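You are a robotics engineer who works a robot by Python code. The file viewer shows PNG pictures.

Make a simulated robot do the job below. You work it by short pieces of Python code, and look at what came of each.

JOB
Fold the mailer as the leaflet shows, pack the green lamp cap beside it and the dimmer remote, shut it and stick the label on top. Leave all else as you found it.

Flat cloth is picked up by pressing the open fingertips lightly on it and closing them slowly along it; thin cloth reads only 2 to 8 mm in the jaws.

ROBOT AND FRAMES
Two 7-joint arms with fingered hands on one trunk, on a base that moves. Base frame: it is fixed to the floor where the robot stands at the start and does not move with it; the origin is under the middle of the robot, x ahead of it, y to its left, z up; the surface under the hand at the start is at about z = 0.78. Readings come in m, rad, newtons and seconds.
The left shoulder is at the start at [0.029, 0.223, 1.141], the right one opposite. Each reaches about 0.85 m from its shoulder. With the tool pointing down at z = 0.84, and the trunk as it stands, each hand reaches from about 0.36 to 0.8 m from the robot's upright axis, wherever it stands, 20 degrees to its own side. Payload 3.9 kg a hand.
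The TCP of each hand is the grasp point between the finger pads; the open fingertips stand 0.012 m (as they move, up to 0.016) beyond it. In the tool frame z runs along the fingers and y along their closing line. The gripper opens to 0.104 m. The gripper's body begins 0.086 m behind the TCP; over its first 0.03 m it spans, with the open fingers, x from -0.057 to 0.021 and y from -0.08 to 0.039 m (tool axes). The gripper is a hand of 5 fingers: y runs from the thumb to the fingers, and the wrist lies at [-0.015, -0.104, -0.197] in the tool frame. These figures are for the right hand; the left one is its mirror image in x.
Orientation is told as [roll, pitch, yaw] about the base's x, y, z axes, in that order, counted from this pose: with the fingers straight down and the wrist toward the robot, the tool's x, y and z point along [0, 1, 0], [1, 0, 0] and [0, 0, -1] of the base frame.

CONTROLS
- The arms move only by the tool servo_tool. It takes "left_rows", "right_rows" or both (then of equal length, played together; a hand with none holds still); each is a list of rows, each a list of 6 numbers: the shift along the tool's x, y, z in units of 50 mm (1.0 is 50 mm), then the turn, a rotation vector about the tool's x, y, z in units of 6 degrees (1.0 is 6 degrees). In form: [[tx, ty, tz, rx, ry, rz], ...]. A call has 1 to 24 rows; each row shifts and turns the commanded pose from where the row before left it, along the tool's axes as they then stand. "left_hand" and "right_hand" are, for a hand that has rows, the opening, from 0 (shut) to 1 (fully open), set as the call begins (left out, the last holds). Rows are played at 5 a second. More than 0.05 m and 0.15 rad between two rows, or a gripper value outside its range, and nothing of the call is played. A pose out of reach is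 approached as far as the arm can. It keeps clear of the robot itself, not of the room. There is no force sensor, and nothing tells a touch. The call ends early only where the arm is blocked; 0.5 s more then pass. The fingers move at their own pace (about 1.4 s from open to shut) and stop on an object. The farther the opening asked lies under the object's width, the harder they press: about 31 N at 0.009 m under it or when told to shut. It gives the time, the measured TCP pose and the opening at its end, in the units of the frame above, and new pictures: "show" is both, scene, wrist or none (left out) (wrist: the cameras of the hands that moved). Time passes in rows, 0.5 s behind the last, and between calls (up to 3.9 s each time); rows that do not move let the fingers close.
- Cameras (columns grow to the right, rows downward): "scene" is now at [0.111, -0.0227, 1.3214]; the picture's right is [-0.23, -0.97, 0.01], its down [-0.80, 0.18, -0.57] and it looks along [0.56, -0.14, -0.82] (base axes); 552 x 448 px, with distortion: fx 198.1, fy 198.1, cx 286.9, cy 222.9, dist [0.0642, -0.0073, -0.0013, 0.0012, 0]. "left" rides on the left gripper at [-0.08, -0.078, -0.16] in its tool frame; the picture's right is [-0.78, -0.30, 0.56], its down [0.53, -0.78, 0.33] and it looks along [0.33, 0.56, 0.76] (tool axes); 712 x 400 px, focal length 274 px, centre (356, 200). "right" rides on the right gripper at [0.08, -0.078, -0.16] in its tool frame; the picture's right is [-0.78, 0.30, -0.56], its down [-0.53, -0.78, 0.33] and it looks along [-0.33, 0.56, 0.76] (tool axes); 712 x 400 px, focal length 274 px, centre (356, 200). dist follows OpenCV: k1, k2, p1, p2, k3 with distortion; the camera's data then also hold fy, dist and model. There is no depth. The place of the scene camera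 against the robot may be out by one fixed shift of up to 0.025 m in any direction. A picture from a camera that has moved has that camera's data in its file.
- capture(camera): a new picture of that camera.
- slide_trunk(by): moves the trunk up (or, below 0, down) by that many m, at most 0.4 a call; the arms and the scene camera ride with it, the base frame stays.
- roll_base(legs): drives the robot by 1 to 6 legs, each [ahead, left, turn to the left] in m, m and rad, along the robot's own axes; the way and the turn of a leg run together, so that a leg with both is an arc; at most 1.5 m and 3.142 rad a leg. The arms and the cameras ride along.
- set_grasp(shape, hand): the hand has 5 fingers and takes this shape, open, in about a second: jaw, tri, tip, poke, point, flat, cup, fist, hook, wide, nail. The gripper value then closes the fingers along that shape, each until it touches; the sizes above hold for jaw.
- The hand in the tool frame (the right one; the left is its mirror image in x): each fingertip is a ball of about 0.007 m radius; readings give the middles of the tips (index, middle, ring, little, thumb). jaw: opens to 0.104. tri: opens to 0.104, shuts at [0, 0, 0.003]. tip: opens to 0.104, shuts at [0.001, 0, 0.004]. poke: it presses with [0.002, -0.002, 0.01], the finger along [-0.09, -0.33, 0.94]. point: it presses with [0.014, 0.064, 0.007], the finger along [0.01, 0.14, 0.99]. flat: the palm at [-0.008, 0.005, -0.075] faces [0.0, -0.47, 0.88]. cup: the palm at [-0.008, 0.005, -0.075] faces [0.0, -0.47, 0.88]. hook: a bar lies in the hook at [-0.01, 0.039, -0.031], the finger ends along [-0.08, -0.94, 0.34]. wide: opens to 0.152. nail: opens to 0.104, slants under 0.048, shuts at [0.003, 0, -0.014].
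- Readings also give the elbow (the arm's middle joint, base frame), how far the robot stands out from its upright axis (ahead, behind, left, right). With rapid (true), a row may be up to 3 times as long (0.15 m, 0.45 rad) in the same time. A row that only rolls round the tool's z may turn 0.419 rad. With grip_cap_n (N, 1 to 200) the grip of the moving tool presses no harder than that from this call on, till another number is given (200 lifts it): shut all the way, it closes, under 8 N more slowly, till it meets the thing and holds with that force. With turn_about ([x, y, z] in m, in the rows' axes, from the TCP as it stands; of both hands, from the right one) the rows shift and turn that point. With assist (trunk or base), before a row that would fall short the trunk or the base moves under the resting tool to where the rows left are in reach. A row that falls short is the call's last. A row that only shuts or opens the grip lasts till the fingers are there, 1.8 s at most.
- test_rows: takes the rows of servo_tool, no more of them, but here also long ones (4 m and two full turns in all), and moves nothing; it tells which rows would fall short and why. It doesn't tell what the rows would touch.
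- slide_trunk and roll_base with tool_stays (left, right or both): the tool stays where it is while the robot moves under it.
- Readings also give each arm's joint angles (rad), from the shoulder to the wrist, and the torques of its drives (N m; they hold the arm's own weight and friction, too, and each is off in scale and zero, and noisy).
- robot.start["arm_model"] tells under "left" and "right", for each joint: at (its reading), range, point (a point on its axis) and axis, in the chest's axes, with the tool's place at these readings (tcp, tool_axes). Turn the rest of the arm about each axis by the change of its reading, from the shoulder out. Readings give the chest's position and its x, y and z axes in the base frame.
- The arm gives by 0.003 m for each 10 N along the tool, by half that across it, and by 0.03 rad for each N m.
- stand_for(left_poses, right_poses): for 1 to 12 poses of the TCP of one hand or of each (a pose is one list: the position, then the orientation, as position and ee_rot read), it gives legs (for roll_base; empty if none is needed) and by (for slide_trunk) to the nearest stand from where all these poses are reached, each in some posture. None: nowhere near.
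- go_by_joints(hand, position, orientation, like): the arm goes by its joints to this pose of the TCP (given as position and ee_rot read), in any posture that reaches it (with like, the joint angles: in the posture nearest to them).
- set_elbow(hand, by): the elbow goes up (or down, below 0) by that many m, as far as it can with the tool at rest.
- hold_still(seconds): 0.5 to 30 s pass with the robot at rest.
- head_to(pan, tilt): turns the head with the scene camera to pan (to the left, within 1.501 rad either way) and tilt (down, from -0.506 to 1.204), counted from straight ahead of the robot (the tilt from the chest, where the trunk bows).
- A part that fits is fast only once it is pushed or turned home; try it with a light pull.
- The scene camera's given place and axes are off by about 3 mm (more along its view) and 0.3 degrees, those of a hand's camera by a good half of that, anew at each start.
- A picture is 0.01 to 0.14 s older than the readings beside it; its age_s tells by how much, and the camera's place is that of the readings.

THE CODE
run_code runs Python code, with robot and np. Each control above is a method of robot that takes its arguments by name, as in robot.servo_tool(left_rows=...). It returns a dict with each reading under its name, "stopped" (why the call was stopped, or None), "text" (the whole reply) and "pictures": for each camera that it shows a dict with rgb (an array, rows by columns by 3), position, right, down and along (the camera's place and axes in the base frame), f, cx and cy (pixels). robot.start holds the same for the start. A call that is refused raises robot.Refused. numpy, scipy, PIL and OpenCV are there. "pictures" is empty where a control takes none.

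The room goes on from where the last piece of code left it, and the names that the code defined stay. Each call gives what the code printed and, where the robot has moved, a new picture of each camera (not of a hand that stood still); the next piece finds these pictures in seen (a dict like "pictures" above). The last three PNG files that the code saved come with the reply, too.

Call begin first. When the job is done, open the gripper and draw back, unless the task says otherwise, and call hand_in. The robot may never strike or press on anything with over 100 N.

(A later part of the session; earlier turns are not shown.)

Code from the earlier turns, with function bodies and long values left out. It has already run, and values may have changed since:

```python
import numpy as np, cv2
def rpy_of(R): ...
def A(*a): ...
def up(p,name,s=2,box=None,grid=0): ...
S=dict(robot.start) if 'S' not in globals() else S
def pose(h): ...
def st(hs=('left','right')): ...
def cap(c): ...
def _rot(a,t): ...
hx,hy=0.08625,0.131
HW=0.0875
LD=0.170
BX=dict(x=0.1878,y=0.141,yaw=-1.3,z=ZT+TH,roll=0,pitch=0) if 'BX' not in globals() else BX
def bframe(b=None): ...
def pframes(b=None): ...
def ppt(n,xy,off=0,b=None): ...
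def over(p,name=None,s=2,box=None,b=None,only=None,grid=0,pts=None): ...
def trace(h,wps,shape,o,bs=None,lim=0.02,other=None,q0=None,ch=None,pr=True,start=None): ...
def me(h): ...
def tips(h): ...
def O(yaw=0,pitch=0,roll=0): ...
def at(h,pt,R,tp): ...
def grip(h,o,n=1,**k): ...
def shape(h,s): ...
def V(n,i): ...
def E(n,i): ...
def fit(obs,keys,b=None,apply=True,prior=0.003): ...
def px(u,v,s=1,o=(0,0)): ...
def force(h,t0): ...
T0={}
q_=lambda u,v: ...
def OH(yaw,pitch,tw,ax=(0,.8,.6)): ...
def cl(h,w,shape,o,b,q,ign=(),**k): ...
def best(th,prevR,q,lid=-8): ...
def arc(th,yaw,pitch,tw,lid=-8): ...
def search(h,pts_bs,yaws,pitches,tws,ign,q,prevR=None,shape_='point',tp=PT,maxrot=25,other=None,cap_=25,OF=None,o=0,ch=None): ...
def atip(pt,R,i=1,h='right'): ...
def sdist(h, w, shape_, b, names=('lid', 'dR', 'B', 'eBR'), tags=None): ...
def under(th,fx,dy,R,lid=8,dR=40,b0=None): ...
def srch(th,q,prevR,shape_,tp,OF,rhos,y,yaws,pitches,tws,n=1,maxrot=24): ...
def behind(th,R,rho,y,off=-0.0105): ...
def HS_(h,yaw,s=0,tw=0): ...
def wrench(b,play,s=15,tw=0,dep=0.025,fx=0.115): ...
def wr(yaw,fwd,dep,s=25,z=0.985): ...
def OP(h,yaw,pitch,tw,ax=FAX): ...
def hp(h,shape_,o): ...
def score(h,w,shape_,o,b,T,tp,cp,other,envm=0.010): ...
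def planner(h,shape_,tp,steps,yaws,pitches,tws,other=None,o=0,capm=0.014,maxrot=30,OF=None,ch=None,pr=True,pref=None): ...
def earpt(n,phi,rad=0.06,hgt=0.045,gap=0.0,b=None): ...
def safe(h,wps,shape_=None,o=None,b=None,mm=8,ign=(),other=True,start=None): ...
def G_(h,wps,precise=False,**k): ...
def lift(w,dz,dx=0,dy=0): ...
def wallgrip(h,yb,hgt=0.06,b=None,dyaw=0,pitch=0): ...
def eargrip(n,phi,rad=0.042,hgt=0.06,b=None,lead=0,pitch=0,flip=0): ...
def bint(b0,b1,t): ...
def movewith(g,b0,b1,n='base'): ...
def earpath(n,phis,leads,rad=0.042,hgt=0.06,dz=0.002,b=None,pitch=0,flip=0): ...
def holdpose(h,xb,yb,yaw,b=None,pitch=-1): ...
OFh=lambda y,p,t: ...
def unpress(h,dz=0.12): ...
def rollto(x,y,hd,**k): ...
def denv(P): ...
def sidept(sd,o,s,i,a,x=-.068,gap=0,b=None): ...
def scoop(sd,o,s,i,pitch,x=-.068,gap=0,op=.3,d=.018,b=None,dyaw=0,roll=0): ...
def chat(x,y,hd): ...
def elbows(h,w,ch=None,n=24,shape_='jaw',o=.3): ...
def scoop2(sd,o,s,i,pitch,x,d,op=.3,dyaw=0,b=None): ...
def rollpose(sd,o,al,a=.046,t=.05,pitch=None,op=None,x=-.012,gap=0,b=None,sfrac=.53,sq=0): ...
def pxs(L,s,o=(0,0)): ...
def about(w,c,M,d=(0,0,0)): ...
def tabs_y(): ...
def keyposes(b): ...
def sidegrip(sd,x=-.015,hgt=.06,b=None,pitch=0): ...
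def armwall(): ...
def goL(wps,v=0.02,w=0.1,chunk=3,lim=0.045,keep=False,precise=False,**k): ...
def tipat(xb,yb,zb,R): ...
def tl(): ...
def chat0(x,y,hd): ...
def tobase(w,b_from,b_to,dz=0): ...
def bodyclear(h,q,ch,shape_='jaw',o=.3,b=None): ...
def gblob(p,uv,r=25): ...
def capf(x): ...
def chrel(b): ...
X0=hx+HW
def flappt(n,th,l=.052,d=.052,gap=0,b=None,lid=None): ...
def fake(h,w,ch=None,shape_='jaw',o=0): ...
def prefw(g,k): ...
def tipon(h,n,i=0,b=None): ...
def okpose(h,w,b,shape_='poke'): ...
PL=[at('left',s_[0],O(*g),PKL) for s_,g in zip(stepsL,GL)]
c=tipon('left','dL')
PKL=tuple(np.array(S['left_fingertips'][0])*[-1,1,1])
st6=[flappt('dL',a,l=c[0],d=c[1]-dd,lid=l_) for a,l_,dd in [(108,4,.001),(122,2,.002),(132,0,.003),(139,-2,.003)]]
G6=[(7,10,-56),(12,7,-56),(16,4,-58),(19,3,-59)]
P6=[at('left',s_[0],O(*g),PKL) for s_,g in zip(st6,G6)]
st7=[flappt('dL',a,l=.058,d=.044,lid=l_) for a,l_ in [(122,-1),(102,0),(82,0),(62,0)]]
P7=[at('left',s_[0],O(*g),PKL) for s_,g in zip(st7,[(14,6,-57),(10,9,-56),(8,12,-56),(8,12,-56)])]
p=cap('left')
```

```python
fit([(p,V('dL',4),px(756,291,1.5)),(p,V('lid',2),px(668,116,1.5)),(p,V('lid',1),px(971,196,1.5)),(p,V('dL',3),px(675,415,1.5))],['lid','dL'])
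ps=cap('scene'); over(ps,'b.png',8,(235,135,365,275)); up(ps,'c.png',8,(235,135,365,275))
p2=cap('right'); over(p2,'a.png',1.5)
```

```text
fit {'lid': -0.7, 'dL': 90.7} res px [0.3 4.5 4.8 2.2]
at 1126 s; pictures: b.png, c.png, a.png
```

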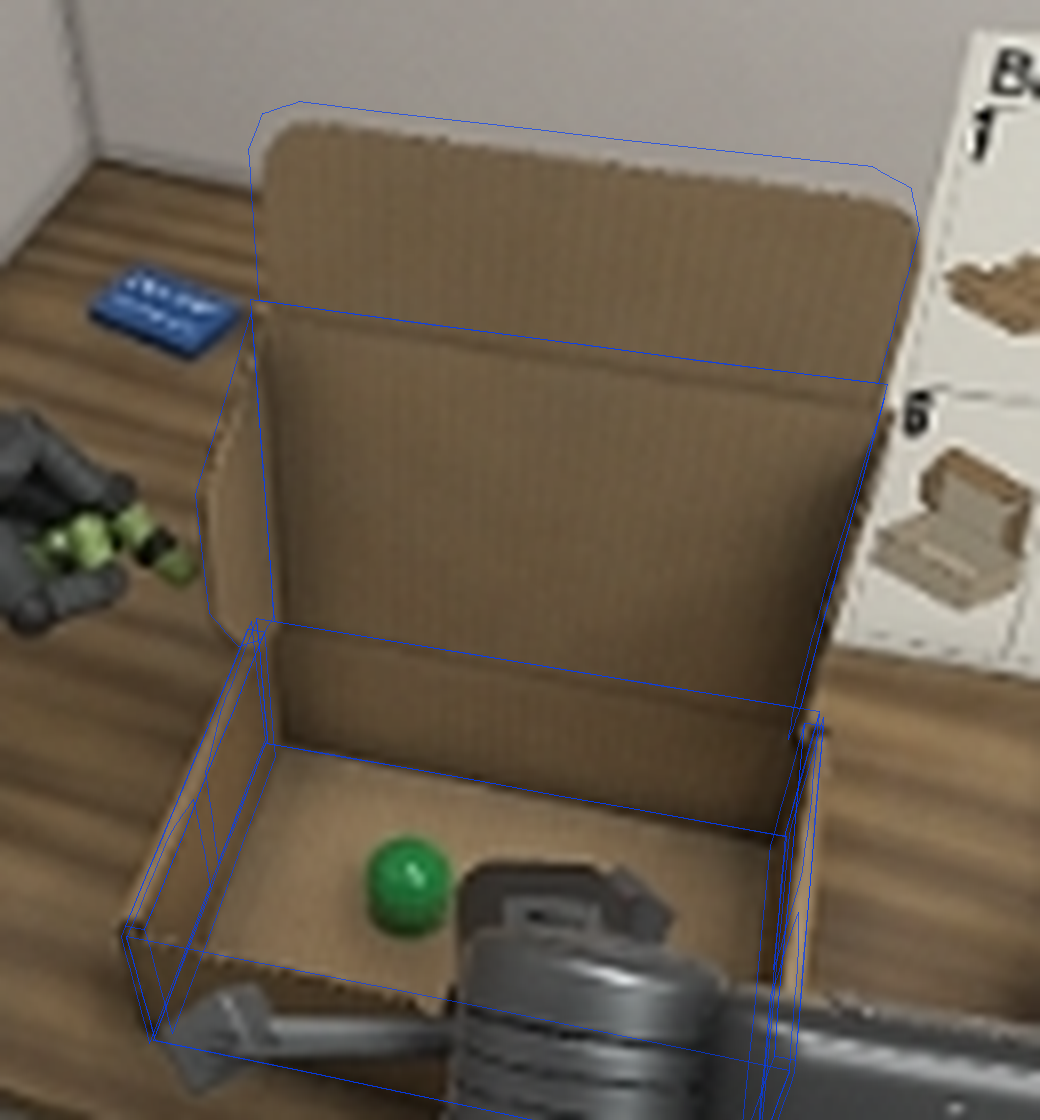

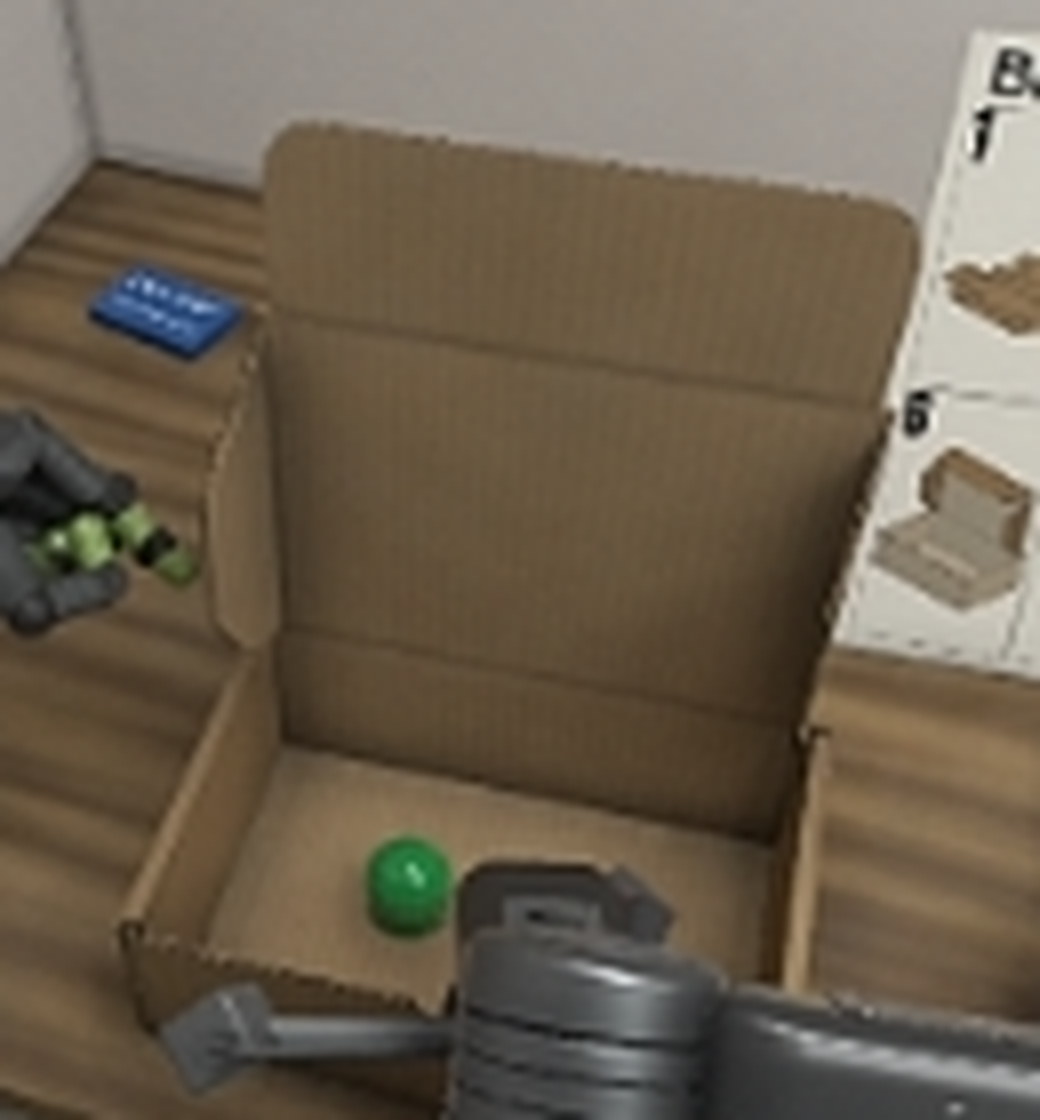

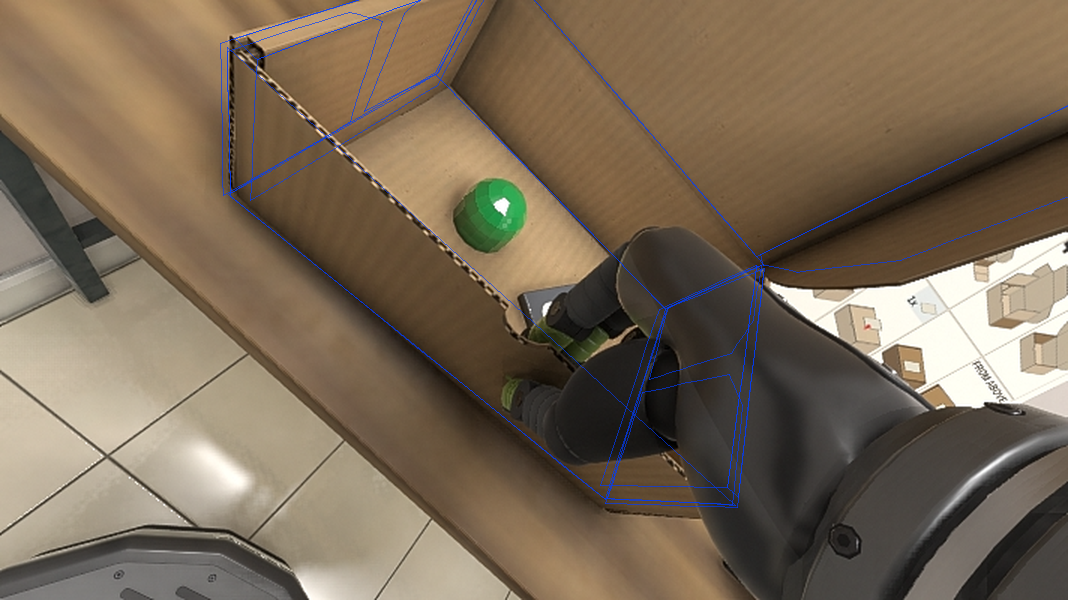

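```python
obs=[(p,V('dL',4),px(756,291,1.5)),(p,V('lid',2),px(668,116,1.5)),(p,V('lid',1),px(971,196,1.5)),(p,V('dL',3),px(675,415,1.5)),(p,V('dR',4),px(1066,313,1.5)),(p,V('lid',0),px(817,385,1.5)),
 (p2,('F',(-hx-HW,.129)),px(236,48,1.5)),(p2,('base',(.0862,.122)),px(452,86,1.5)),(p2,V('lid',0),px(764,276,1.5)),(p2,E('F',1),px(400,205,1.5)),(p2,E('dR',3),px(1050,233,1.5)),(p2,E('dR',3),px(1000,251,1.5)),(p,('base',(.0862,-.122)),px(765,447,1.5))]
fit(obs,['x','y','yaw','lid','dL','dR','B'])
over(p,'a.png',1.5); over(p2,'b.png',1.5)
```

```text
fit {'x': 0.205, 'y': 0.0037, 'yaw': 2.0, 'lid': -0.2, 'dL': 89.0, 'dR': 95.7, 'B': 86.7} res px [1.2 2.2 1.6 0.1 3.5 1.  0.3 1.9 5.6 0.3 0.  0.4 2.5]
at 1126 s; pictures: a.png, b.png
```

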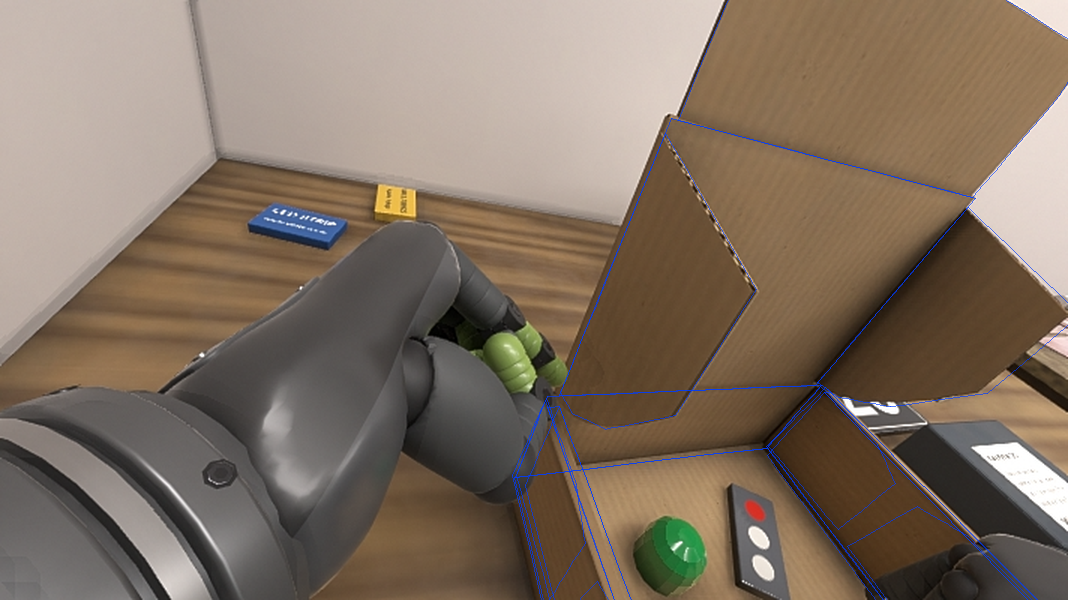

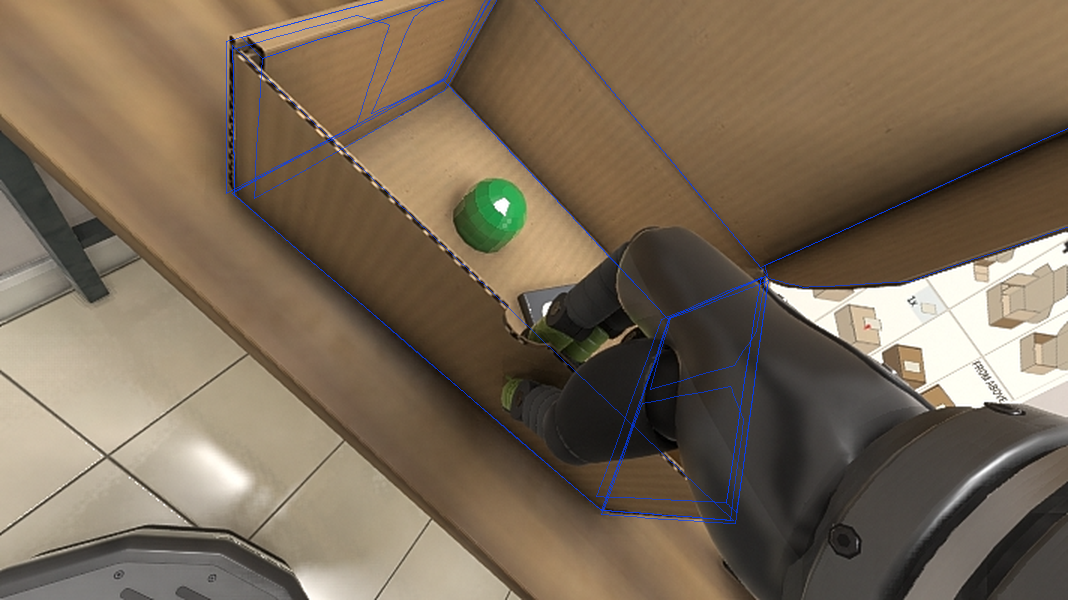

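```python
ex,ey=bframe()[1][:,0],bframe()[1][:,1]
st8=[flappt('dL',a,l=.057,d=.046,lid=l_) for a,l_ in [(84,0),(104,0),(124,-1),(135,-3),(141,-4.5)]]
G8=[(6,12,-56),(7,10,-56),(12,7,-56),(16,4,-58),(18,3,-59)]
P8=[at('left',s_[0],O(*g),PKL) for s_,g in zip(st8,G8)]
print(P8[-1][0]-P6[-1][0])
goL(P8,v=.006,w=.06,chunk=8,lim=.025)
BX.update(dL=140,lid=-4.5)
p=cap('left'); over(p,'a.png',1.5)
st7=[flappt('dL',a,l=.058,d=.046,lid=l_) for a,l_ in [(124,-2),(102,0),(82,0),(62,0)]]
P7=[at('left',s_[0],O(*g),PKL) for s_,g in zip(st7,[(14,6,-57),(10,9,-56),(8,12,-56),(8,12,-56)])]
goL(P7,v=.008,w=.07,chunk=8,lim=.025)
BX.update(dL=95,lid=-2)
p=cap('left'); over(p,'b.png',1.5)
```

```text
[ 0.003  -0.0094 -0.0003]
left at [0.2647 0.1022 0.9321] err [-0.4  0.3  1.1] elb [-0.18  0.22  0.92] wall 201 {}
left at [0.2603 0.1611 0.9297] err [ 1.  -0.3 -0.3] elb [-0.18  0.26  0.94] wall 124 {}
at 1132 s; pictures: scene, left, a.png, b.png
```

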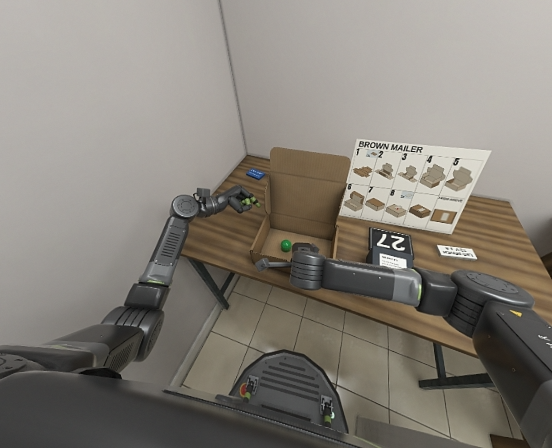

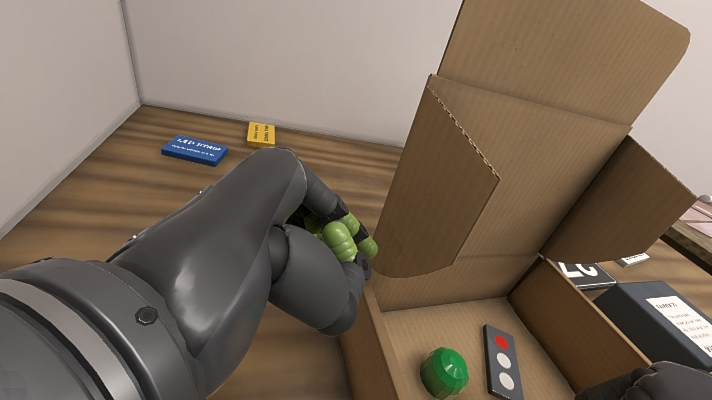

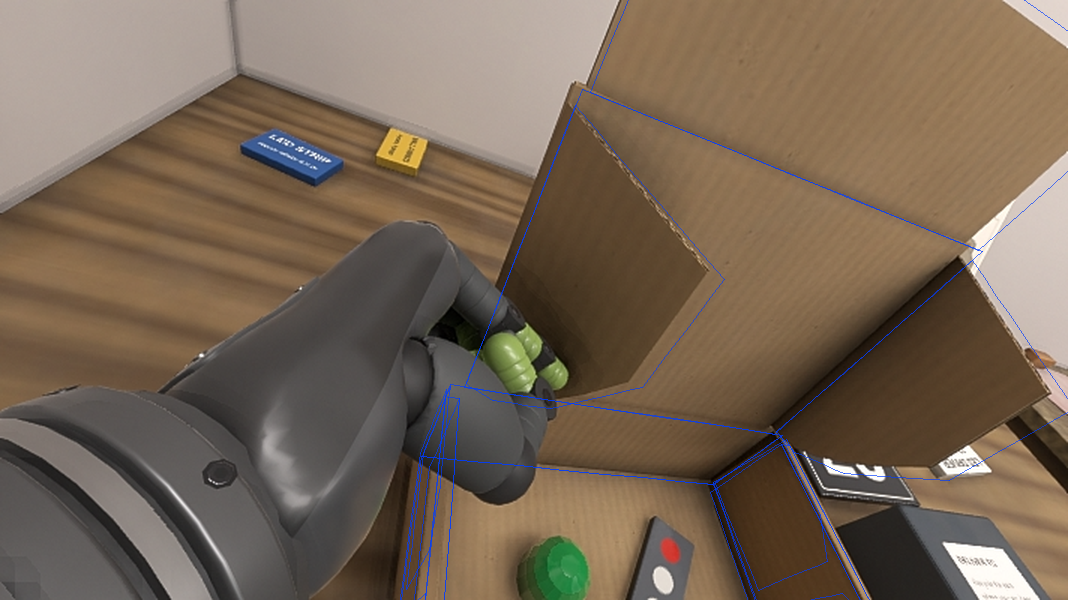

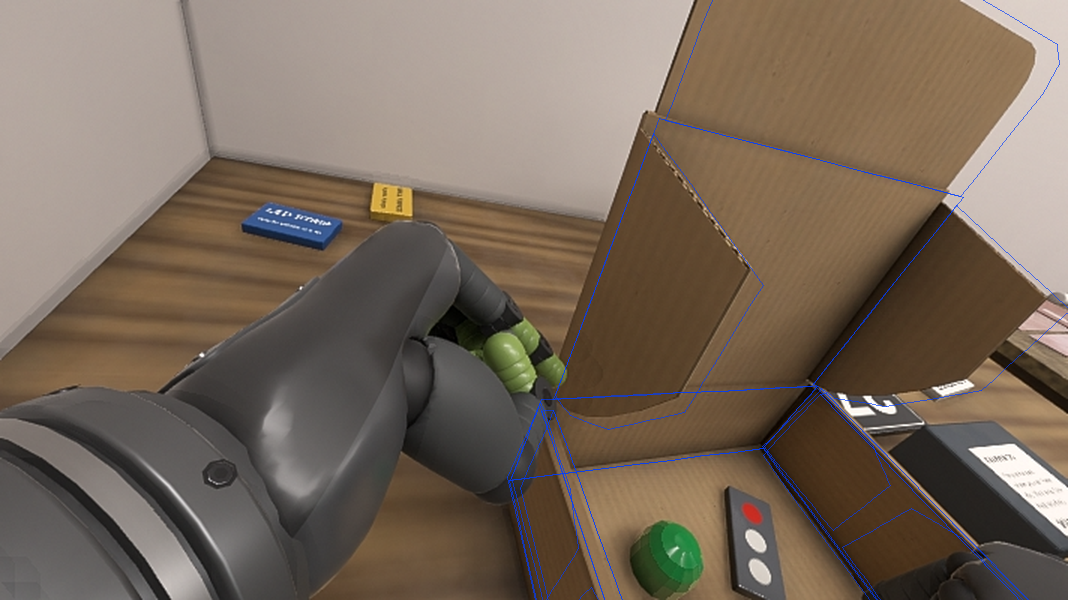

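```python
fit([(p,V('dL',4),px(750,268,1.5)),(p,V('lid',2),px(646,112,1.5)),(p,V('lid',1),px(949,191,1.5)),(p,V('dL',3),px(677,397,1.5)),(p,V('dR',4),px(1048,295,1.5)),(p,V('tuck',3),px(1022,36,1.5))],['lid','dL','dR','tuck'])
XT=X0+LD
def tuckgrip(h,th,lid,dl=0,roll=-30,s=.06,yb=.06,off=-.00125,tw=-10,b=None):
    b=dict(BX if b is None else b,tuck=th,lid=lid); a=th+lid+b['B']-90
    R=O(b['yaw'],a+dl,roll)@_rot(A(0,0,1),np.radians(-tw))
    return (ppt('tuck',(XT+s,yb),off,b)-R@A(0,0,.003),R),b
l0=BX['lid']; t0_=BX['tuck']
seq=[(t0_,l0,5),(12,l0,15),(28,l0,14),(45,l0,7),(62,l0,-2),(80,l0,-12),(97,l0,-22)]
TG=[tuckgrip('left',*s_) for s_ in seq]
print(np.degrees(rpy_of(TG[0][0][1])))
g0=TG[0][0]; pre=(g0[0]-g0[1][:,2]*.06,g0[1])
Wa=[(A(.22,.19,.98),O(8,12,-50)),(A(.19,.17,1.12),O(0,10,-38)),(A(.25,.12,1.19),g0[1]),pre,g0]
q=trace('left',Wa,'jaw',.35,other=me('right'),lim=.04)
trace('left',[t[0] for t in TG],'jaw',0,bs=[t[1] for t in TG],other=me('right'),q0=q,start=g0,lim=.05)
```

```text
fit {'lid': -4.7, 'dL': 93.2, 'dR': 102.9, 'tuck': -3.6} res px [1.9 2.5 0.8 1.4 0.1 2.5]
[-30.6162   1.5439  -6.6523]
0 [0.22 0.19 0.98] e 0.000 m 0.72 [ 0.3  0.5  0.1  1.8  1.2 -1.1  0.3] {'lid:fing': 38, 'dL:fing': 29, 'dL:thumb': 31}
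1 [0.19 0.17 1.12] e 0.000 m 0.52 [ 0.6  0.7 -0.   2.   1.2 -1.5  0.6] {}
2 [0.25 0.12 1.19] e 0.000 m 0.29 [ 1.2  0.5 -0.4  1.6  1.2 -1.7  0.6] {}
3 [0.336 0.1   1.151] e 0.000 m 0.32 [ 1.3  0.4 -0.5  1.2  1.1 -1.5  0.4] {'tuck:fing': 25, 'tuck:thumb': 32}
4 [0.331 0.07  1.1  ] e 0.000 m 0.49 [ 1.1  0.3 -0.5  1.3  1.  -1.5  0.5] {'tuck:fing': 14, 'tuck:thumb': 17, 'tuck:palm': 32}
0 [0.331 0.07  1.1  ] e 0.000 m 0.55 [ 1.1  0.3 -0.5  1.3  1.  -1.5  0.5] {'lid:fing': 44, 'tuck:fing': -3, 'tuck:palm': 32, 'tuck:thumb': 0}
1 [0.314 0.069 1.101] e 0.000 m 0.65 [ 0.8  0.5 -0.4  1.7  0.9 -1.1  0.4] {'lid:fing': 47, 'lid:thumb': 50, 'tuck:fing': -3, 'tuck:palm': 30, 'tuck:thumb': -1}
2 [0.297 0.068 1.098] e 0.000 m 0.63 [ 0.7  0.5 -0.4  1.9  0.8 -0.9  0.4] {'lid:fing': 47, 'tuck:fing': -3, 'tuck:palm': 31, 'tuck:thumb': -1}
3 [0.281 0.068 1.089] e 0.000 m 0.55 [ 0.5  0.5 -0.4  2.   0.7 -0.6  0.3] {'lid:fing': 46, 'tuck:fing': -3, 'tuck:palm': 32, 'tuck:thumb': -1}
4 [0.268 0.067 1.077] e 0.000 m 0.53 [ 0.4  0.5 -0.4  2.   0.7 -0.4  0.2] {'lid:fing': 44, 'tuck:fing': -2, 'tuck:palm': 33, 'tuck:thumb': 0}
5 [0.259 0.067 1.06 ] e 0.000 m 0.56 [ 0.3  0.6 -0.4  2.   0.7 -0.2  0.1] {'lid:fing': 42, 'tuck:fing': -2, 'tuck:palm': 35, 'tuck:thumb': 0, 'dL:fing': 39, 'dL:thumb': 40, 'other:cam': 23}
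6 [0.255 0.067 1.042] e 0.000 m 0.63 [ 0.3  0.6 -0.5  1.9  0.7  0.1  0. ] {'lid:fing': 40, 'tuck:fing': -2, 'tuck:palm': 37, 'tuck:thumb': -1, 'dL:fing': 25, 'dL:thumb': 28, 'other:cam': -3}
at 1132 s; pictures: none, as the robot has not moved
```

```python
BX['dR']=97
for roll,yb in [(-42,.06),(-50,.05)]:
    TG=[tuckgrip('left',*s_,roll=roll,yb=yb) for s_ in seq]
    g0=TG[0][0]; print(roll)
    trace('left',[t[0] for t in TG],'jaw',0,bs=[t[1] for t in TG],other=me('right'),start=g0,lim=.05)
```

```text
-42
0 [0.331 0.07  1.099] e 0.000 m 0.59 [ 1.   0.3 -0.3  1.3  1.1 -1.4  0.5] {'lid:fing': 40, 'tuck:fing': -3, 'tuck:palm': 25, 'tuck:thumb': 0}
1 [0.314 0.07  1.101] e 0.000 m 0.69 [ 0.7  0.4 -0.2  1.7  1.  -1.1  0.3] {'lid:fing': 43, 'lid:thumb': 50, 'tuck:fing': -4, 'tuck:palm': 24, 'tuck:thumb': -1}
2 [0.297 0.069 1.097] e 0.000 m 0.73 [ 0.6  0.4 -0.2  1.8  1.1 -0.9  0.1] {'lid:fing': 43, 'lid:thumb': 50, 'tuck:fing': -4, 'tuck:palm': 25, 'tuck:thumb': -1}
3 [0.281 0.068 1.089] e 0.000 m 0.67 [ 0.5  0.4 -0.2  1.8  1.2 -0.7 -0.2] {'lid:fing': 41, 'tuck:fing': -3, 'tuck:palm': 25, 'tuck:thumb': -1}
4 [0.268 0.068 1.076] e 0.000 m 0.66 [ 0.4  0.4 -0.2  1.8  1.4 -0.6 -0.5] {'lid:fing': 39, 'tuck:fing': -2, 'tuck:palm': 26, 'tuck:thumb': 0, 'dL:fing': 45, 'dL:thumb': 49}
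5 [0.259 0.068 1.06 ] e 0.000 m 0.70 [ 0.3  0.3 -0.1  1.8  1.7 -0.5 -0.9] {'lid:fing': 37, 'tuck:fing': -2, 'tuck:palm': 28, 'tuck:thumb': 0, 'dL:fing': 34, 'dL:thumb': 31, 'other:cam': 48}
6 [0.256 0.068 1.042] e 0.000 m 0.61 [ 0.2  0.2 -0.   1.7  1.9 -0.6 -1.3] {'lid:fing': 35, 'tuck:fing': -3, 'tuck:palm': 30, 'tuck:thumb': -1, 'dL:fing': 22, 'dL:palm': 42, 'dL:thumb': 17, 'other:cam': 31}
-50
0 [0.332 0.06  1.099] e 0.000 m 0.66 [ 1.   0.3 -0.3  1.3  1.1 -1.3  0.5] {'lid:fing': 37, 'tuck:fing': -3, 'tuck:palm': 16, 'tuck:thumb': 0}
1 [0.314 0.06  1.1  ] e 0.000 m 0.71 [ 0.7  0.3 -0.2  1.6  1.1 -1.   0.2] {'lid:fing': 41, 'lid:thumb': 49, 'tuck:fing': -4, 'tuck:palm': 15, 'tuck:thumb': -1}
2 [0.298 0.059 1.097] e 0.000 m 0.70 [ 0.6  0.3 -0.1  1.7  1.2 -0.9 -0.1] {'lid:fing': 41, 'lid:thumb': 50, 'tuck:fing': -4, 'tuck:palm': 15, 'tuck:thumb': -1}
3 [0.282 0.059 1.089] e 0.000 m 0.68 [ 0.5  0.3 -0.1  1.7  1.4 -0.8 -0.4] {'lid:fing': 38, 'tuck:fing': -3, 'tuck:palm': 16, 'tuck:thumb': -1}
4 [0.269 0.058 1.076] e 0.000 m 0.65 [ 0.4  0.2 -0.1  1.8  1.6 -0.7 -0.7] {'lid:fing': 36, 'tuck:fing': -2, 'tuck:palm': 17, 'tuck:thumb': 0, 'dL:fing': 47, 'dL:thumb': 47}
5 [0.26  0.058 1.059] e 0.000 m 0.58 [ 0.3  0.2 -0.   1.7  1.8 -0.8 -1. ] {'lid:fing': 33, 'tuck:fing': -2, 'tuck:palm': 19, 'tuck:thumb': 0, 'dL:fing': 38, 'dL:palm': 48, 'dL:wrist': 45, 'dL:thumb': 29}
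6 [0.256 0.058 1.042] e 0.000 m 0.51 [ 0.3  0.1  0.1  1.6  1.9 -0.9 -1.3] {'lid:fing': 31, 'tuck:fing': -4, 'tuck:palm': 20, 'tuck:thumb': -1, 'dL:fing': 29, 'dL:palm': 32, 'dL:wrist': 40, 'dL:thumb': 15, 'other:cam': 48}
at 1132 s; pictures: none, as the robot has not moved
```

```python
TG=[tuckgrip('left',*s_,roll=-42,yb=.06) for s_ in seq]
g0=TG[0][0]; pre=lift(g0,.055)
Wa=[(A(.23,.195,.96),O(8,12,-52)),(A(.19,.2,1.06),O(4,10,-45))]
safe('left',Wa,mm=10,ign=('dL',)); goL(Wa,v=.02,lim=.03)
shape('left','jaw'); grip('left',.4,1)
Wb=[(A(.22,.14,1.18),g0[1]),pre]
trace('left',Wb,'jaw',.4,other=me('right'),lim=.05)
safe('left',Wb,mm=15); goL(Wb,v=.025,lim=.03,precise=True)
p=cap('left'); over(p,'a.png',1.5)
```

```text
left at [0.1902 0.198  1.0588] err [ 0.2 -2.  -1.2] elb [-0.18  0.34  0.98] wall 74 {}
0 [0.22 0.14 1.18] e 0.000 m 0.39 [ 1.   0.6 -0.2  1.7  1.3 -1.6  0.7] {}
1 [0.331 0.07  1.154] e 0.000 m 0.41 [ 1.2  0.4 -0.4  1.3  1.1 -1.4  0.5] {'tuck:fing': 16, 'tuck:thumb': 39}
left at [0.3325 0.0701 1.1558] err [ 1.3 -0.1  1.4] elb [0.01 0.27 1.1 ] wall 150 {}
at 1144 s; pictures: scene, left, a.png
```

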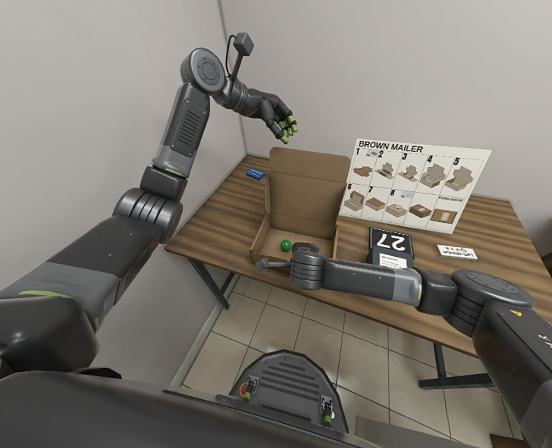

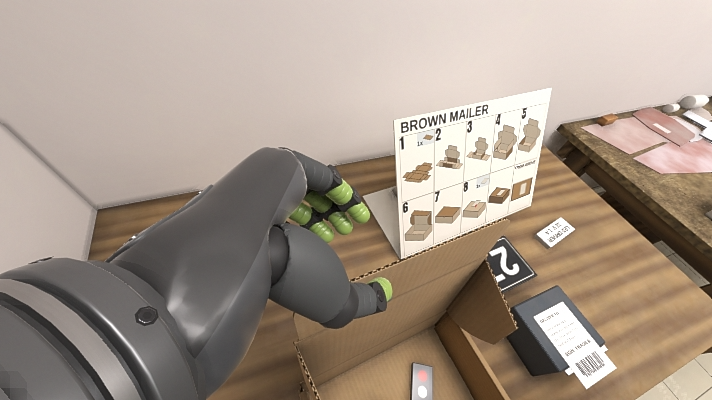

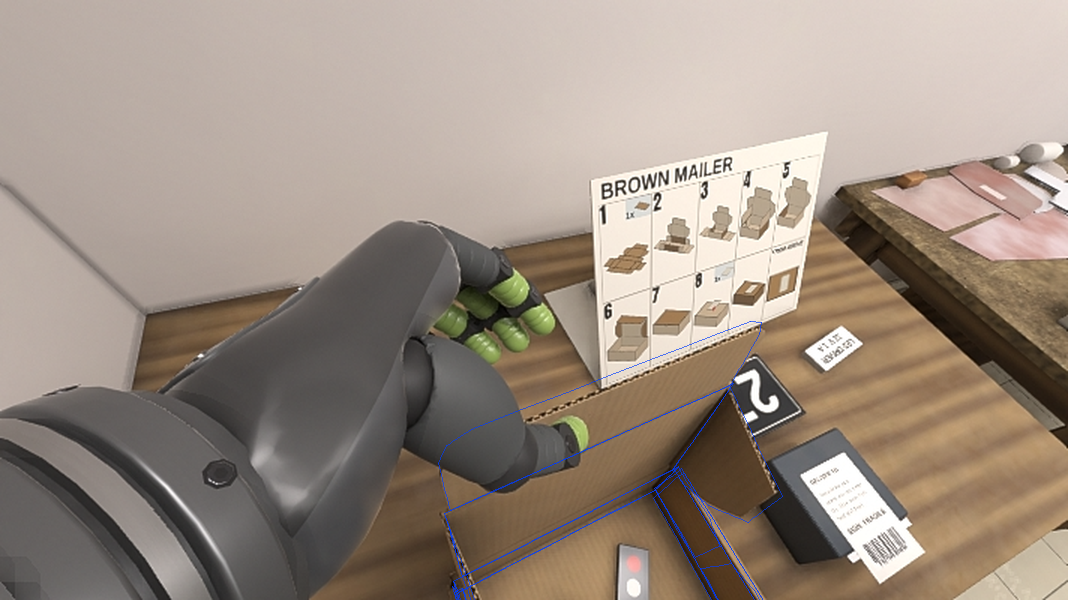

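```python
fit([(p,E('tuck',3),px(560,408,1.5)),(p,E('tuck',3),px(700,346,1.5)),(p,V('lid',2),px(445,513,1.5)),(p,V('lid',1),px(730,388,1.5)),(p,V('dR',4),px(773,492,1.5))],['lid','tuck','dR'])
l0=BX['lid']; t0_=BX['tuck']
seq=[(t0_,l0,3),(13,l0,15),(28,l0,14),(45,l0,7),(62,l0,-2),(80,l0,-12),(97,l0,-22)]
TG=[tuckgrip('left',*s_,roll=-42,yb=.06) for s_ in seq]; g0=TG[0][0]
goL([lift(g0,.05)],precise=True); goL([g0],v=.015,precise=True)
grip('left',0,3,grip_cap_n=22)
st('left'); T0['left']=np.array(S['left_joint torques'])
p=cap('left'); over(p,'a.png',1.5)
```

```text
fit {'lid': -4.7, 'tuck': 1.0, 'dR': 100.7} res px [1.2 2.4 0.4 3.2 2.9]
left at [0.3268 0.0695 1.1483] err [ 0.4 -0.5 -2. ] elb [-0.    0.27  1.09] wall 145 {}
left at [0.3244 0.0698 1.0994] err [-2.  -0.2 -0.9] elb [-0.02  0.27  1.06] wall 145 {}
left p [0.3244 0.0703 1.0993] rpy [-42.2  -2.8  -5.7] w 0.0 jaw q [ 1.    0.38 -0.37  1.39  1.13 -1.34  0.49] elb [-0.019  0.272  1.062]
t 1149.6 base [-0.2679, -0.092, 0.1] chest [-0.2908, -0.0915, 1.2184]
at 1150 s; pictures: scene, left, a.png
```

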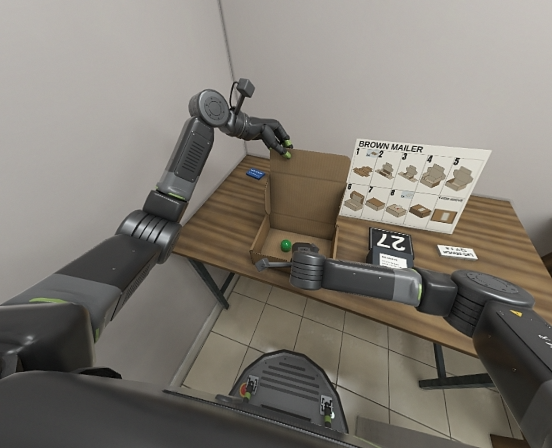

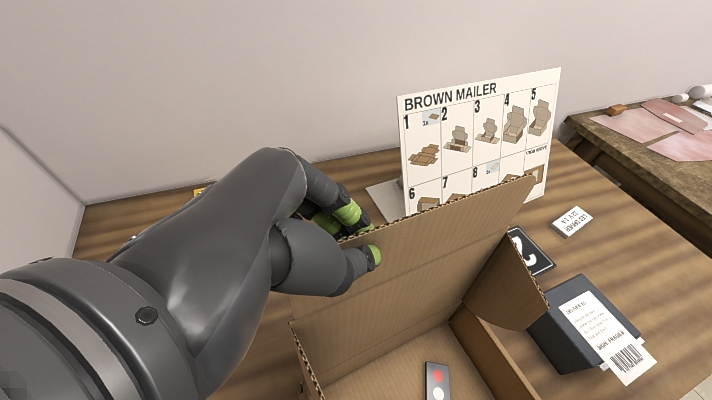

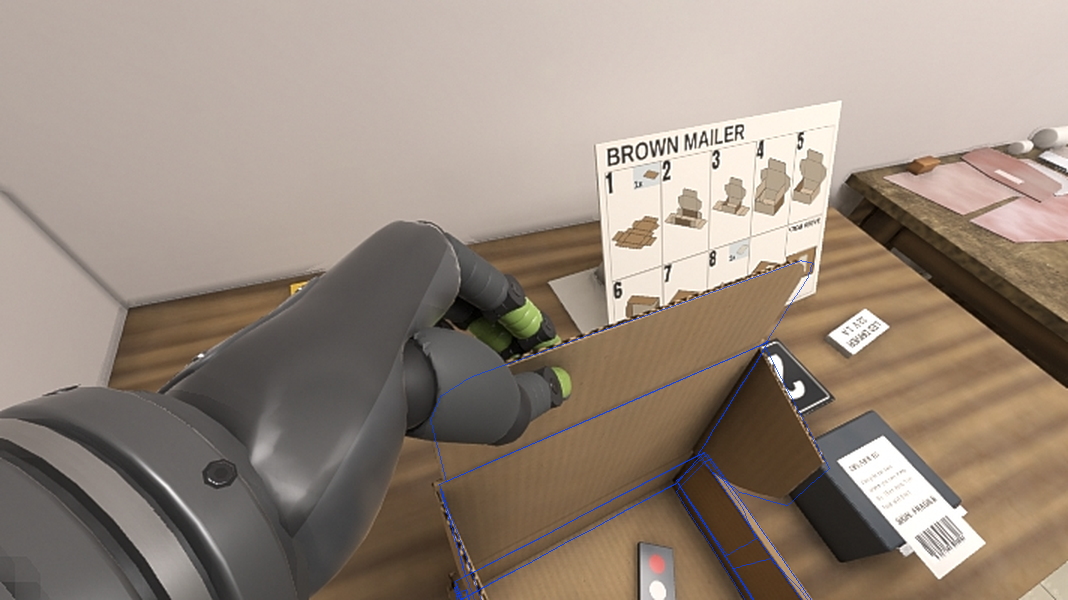

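```python
dd=pose('left')[0]-g0[0]; dd[0]=0
goL([(t[0][0]+dd,t[0][1]) for t in TG[1:4]],v=.006,w=.07,chunk=6,lim=.03)
BX.update(tuck=45)
p=cap('left'); over(p,'a.png',1.5)
```

```text
left at [0.2881 0.0685 1.0979] err [-1.  -0.5  5.8] [-0.1 -0.2  0.4] w 0.0 elb [-0.12  0.29  0.97] 
left at [0.2791 0.0684 1.0956] err [-2.  -0.3  7.7] [-0.3 -0.3  0.5] w 0.0 elb [-0.14  0.28  0.96] 
left at [0.2791 0.0684 1.0956] err [-2.  -0.3  7.7] elb [-0.14  0.28  0.96] wall 135 {}
at 1154 s; pictures: scene, left, a.png
```

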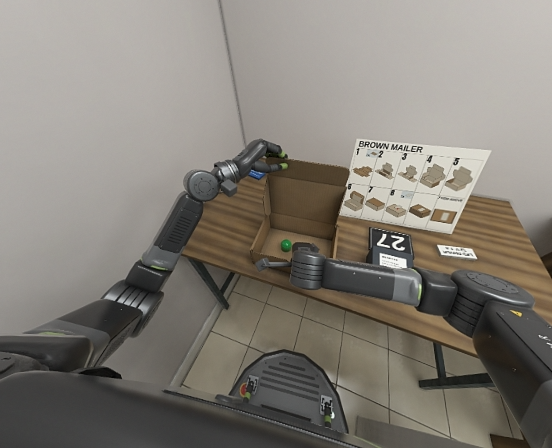

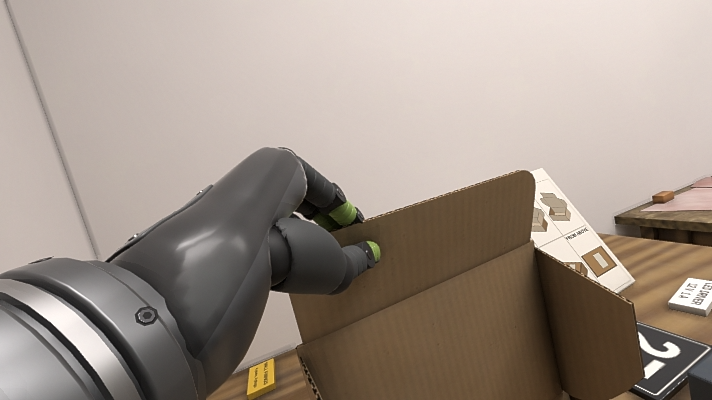

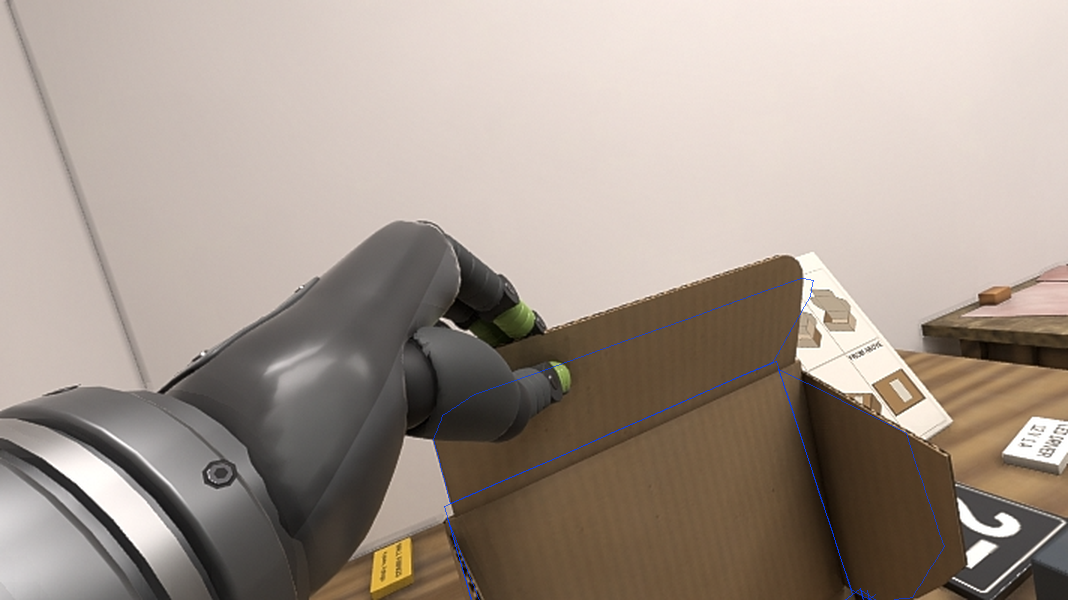

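```python
fit([(p,E('tuck',3),px(600,316,1.5)),(p,E('tuck',3),px(750,264,1.5)),(p,V('lid',2),px(445,521,1.5)),(p,V('lid',1),px(800,363,1.5)),(p,V('dR',4),px(951,455,1.5))],['lid','tuck','dR'])
over(p,'a.png',1.5); print(force('left',T0['left']),force('right',T0['right']))
def tipt(h,i,b=None):
    t,R=pframes(b)['tuck']; l=(tips(h)[i]-t)@R; return np.array([l[0]-XT,l[1],l[2]]).round(4)
print([tipt('left',i) for i in range(5)],S['left_fingertips'],S['left_width'])
p2=cap('right'); over(p2,'b.png',1.2)
```

```text
fit {'lid': 1.5, 'tuck': 19.1, 'dR': 98.4} res px [0.7 1.3 1.8 0.5 0.3]
[ 5.8395 -5.5609 11.6912] [4.7625 0.8672 9.8199]
[array([ 0.0634,  0.0564, -0.0067]), array([ 0.054 ,  0.0658, -0.007 ]), array([ 0.045 ,  0.0831, -0.0077]), array([ 0.0466,  0.1014, -0.0146]), array([0.0565, 0.06  , 0.0052])] [[-0.0022, 0.0112, 0.0041], [0.0097, 0.0051, 0.0042], [0.0273, -0.0014, -0.0012], [0.043, 0.0031, -0.0121], [-0.0013, -0.0029, 0.0022]] 0.0
at 1154 s; pictures: a.png, b.png
```

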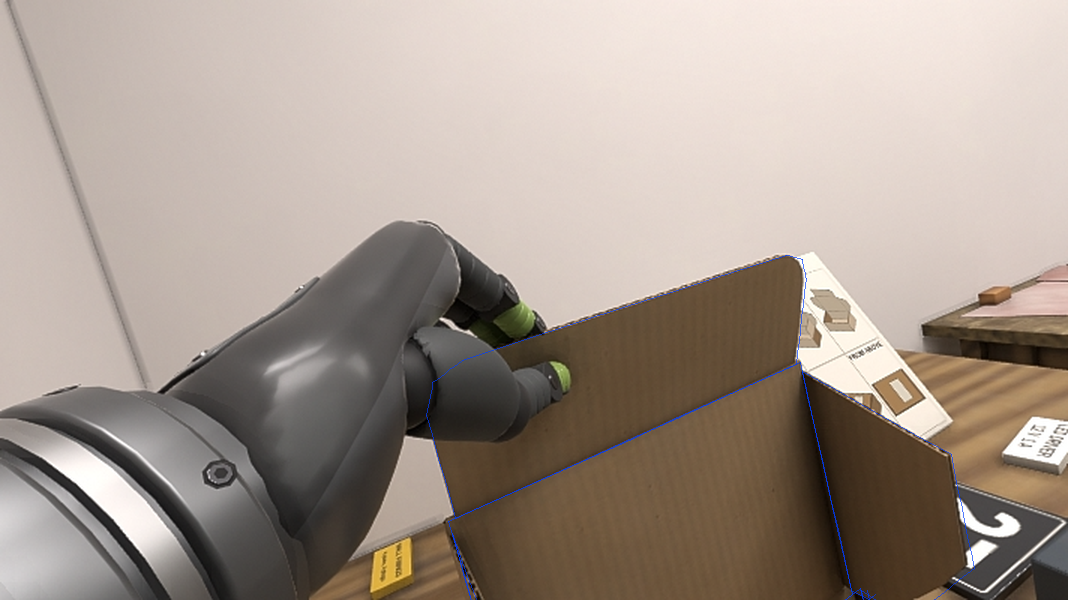

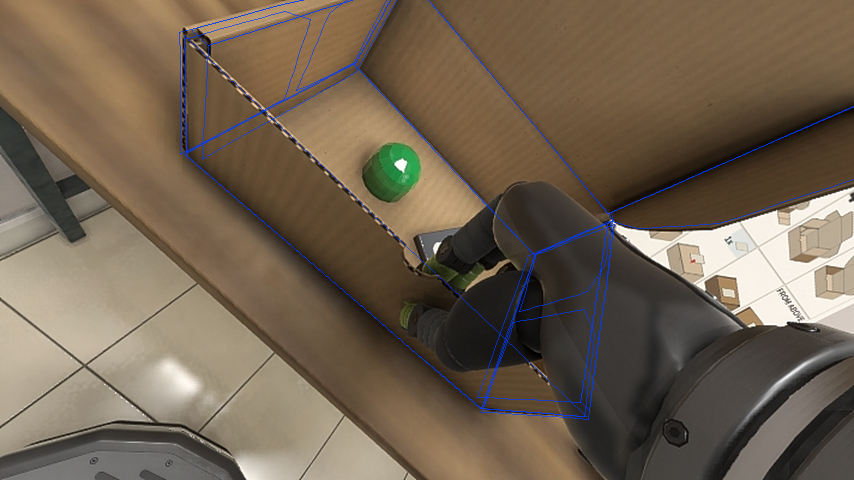

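```python
goL([(t[0][0]+dd,t[0][1]) for t in TG[4:5]],v=.004,w=.05,chunk=6,lim=.03)
BX.update(tuck=58,lid=-4)
p=cap('left'); over(p,'a.png',1.5); print(force('left',T0['left']))
```

```text
left at [0.2697 0.0676 1.0743] err [ 1.5 -0.7 -1. ] elb [-0.16  0.28  0.95] wall 133 {}
[ 7.9741 -6.7706 11.1795]
at 1156 s; pictures: scene, left, a.png
```

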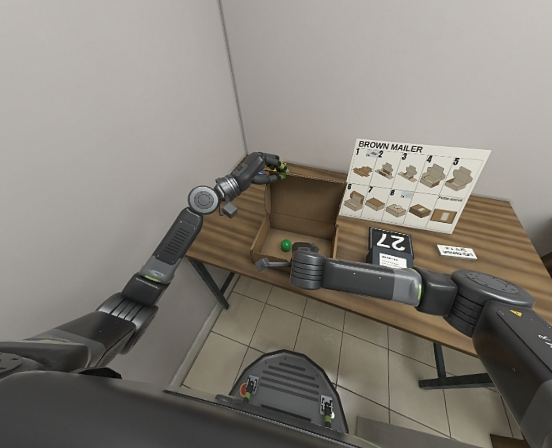

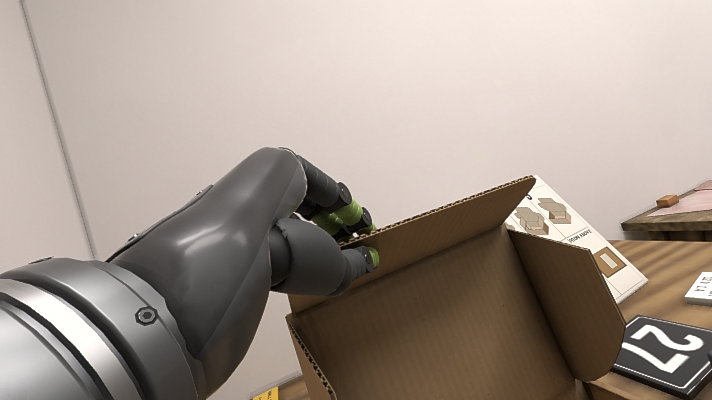

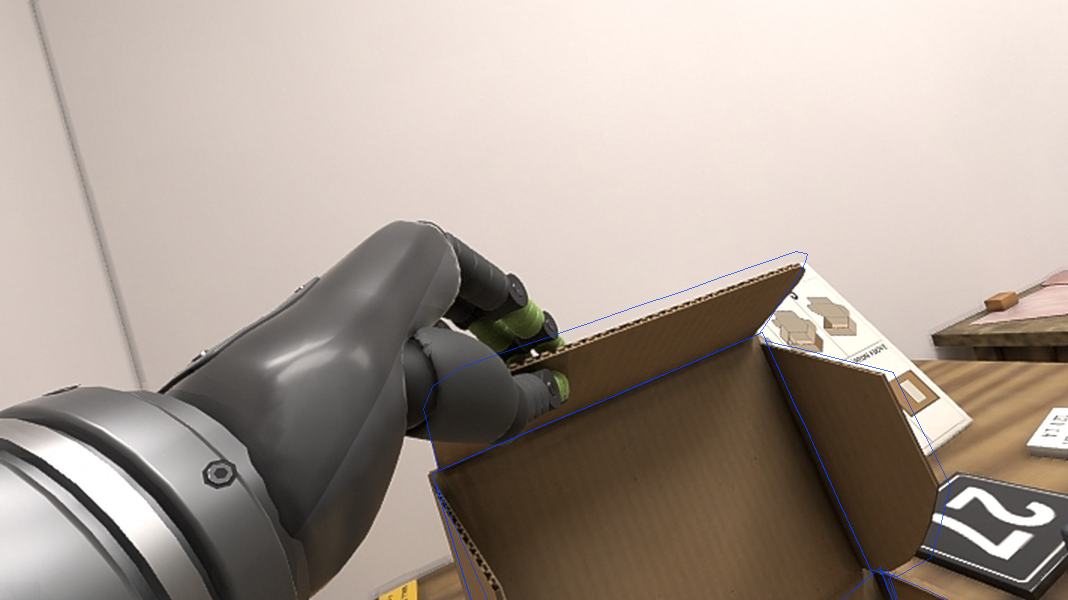

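```python
grip('left',0,1,grip_cap_n=9)
seq2=[(80,l0,-10),(97,l0,-20)]
TG2=[tuckgrip('left',*s_,roll=-43,yb=.06) for s_ in seq2]
trace('left',[t[0] for t in TG2],'jaw',0,bs=[t[1] for t in TG2],other=me('right'),lim=.04)
safe('left',[t[0] for t in TG2],mm=15,ign=('tuck','lid','dL'))
goL([t[0] for t in TG2],v=.005,w=.05,chunk=4,lim=.03)
BX.update(tuck=97,lid=-4.7)
p=cap('left'); over(p,'a.png',1.5)
```

```text
0 [0.259 0.068 1.059] e 0.000 m 0.71 [ 0.3  0.3 -0.1  1.8  1.8 -0.5 -1.1] {'lid:fing': 37, 'tuck:fing': -2, 'tuck:palm': 27, 'tuck:thumb': 0, 'dL:fing': 35, 'dL:thumb': 29}
1 [0.256 0.068 1.042] e 0.000 m 0.61 [ 0.2  0.2 -0.   1.7  2.  -0.7 -1.4] {'lid:fing': 35, 'tuck:fing': -3, 'tuck:palm': 29, 'tuck:thumb': -1, 'dL:fing': 22, 'dL:thumb': 15, 'other:cam': 34}
left at [0.2541 0.0675 1.0443] err [-1.6 -0.1  2.5] elb [-0.19  0.21  0.91] wall 212 {}
at 1159 s; pictures: scene, left, a.png
```

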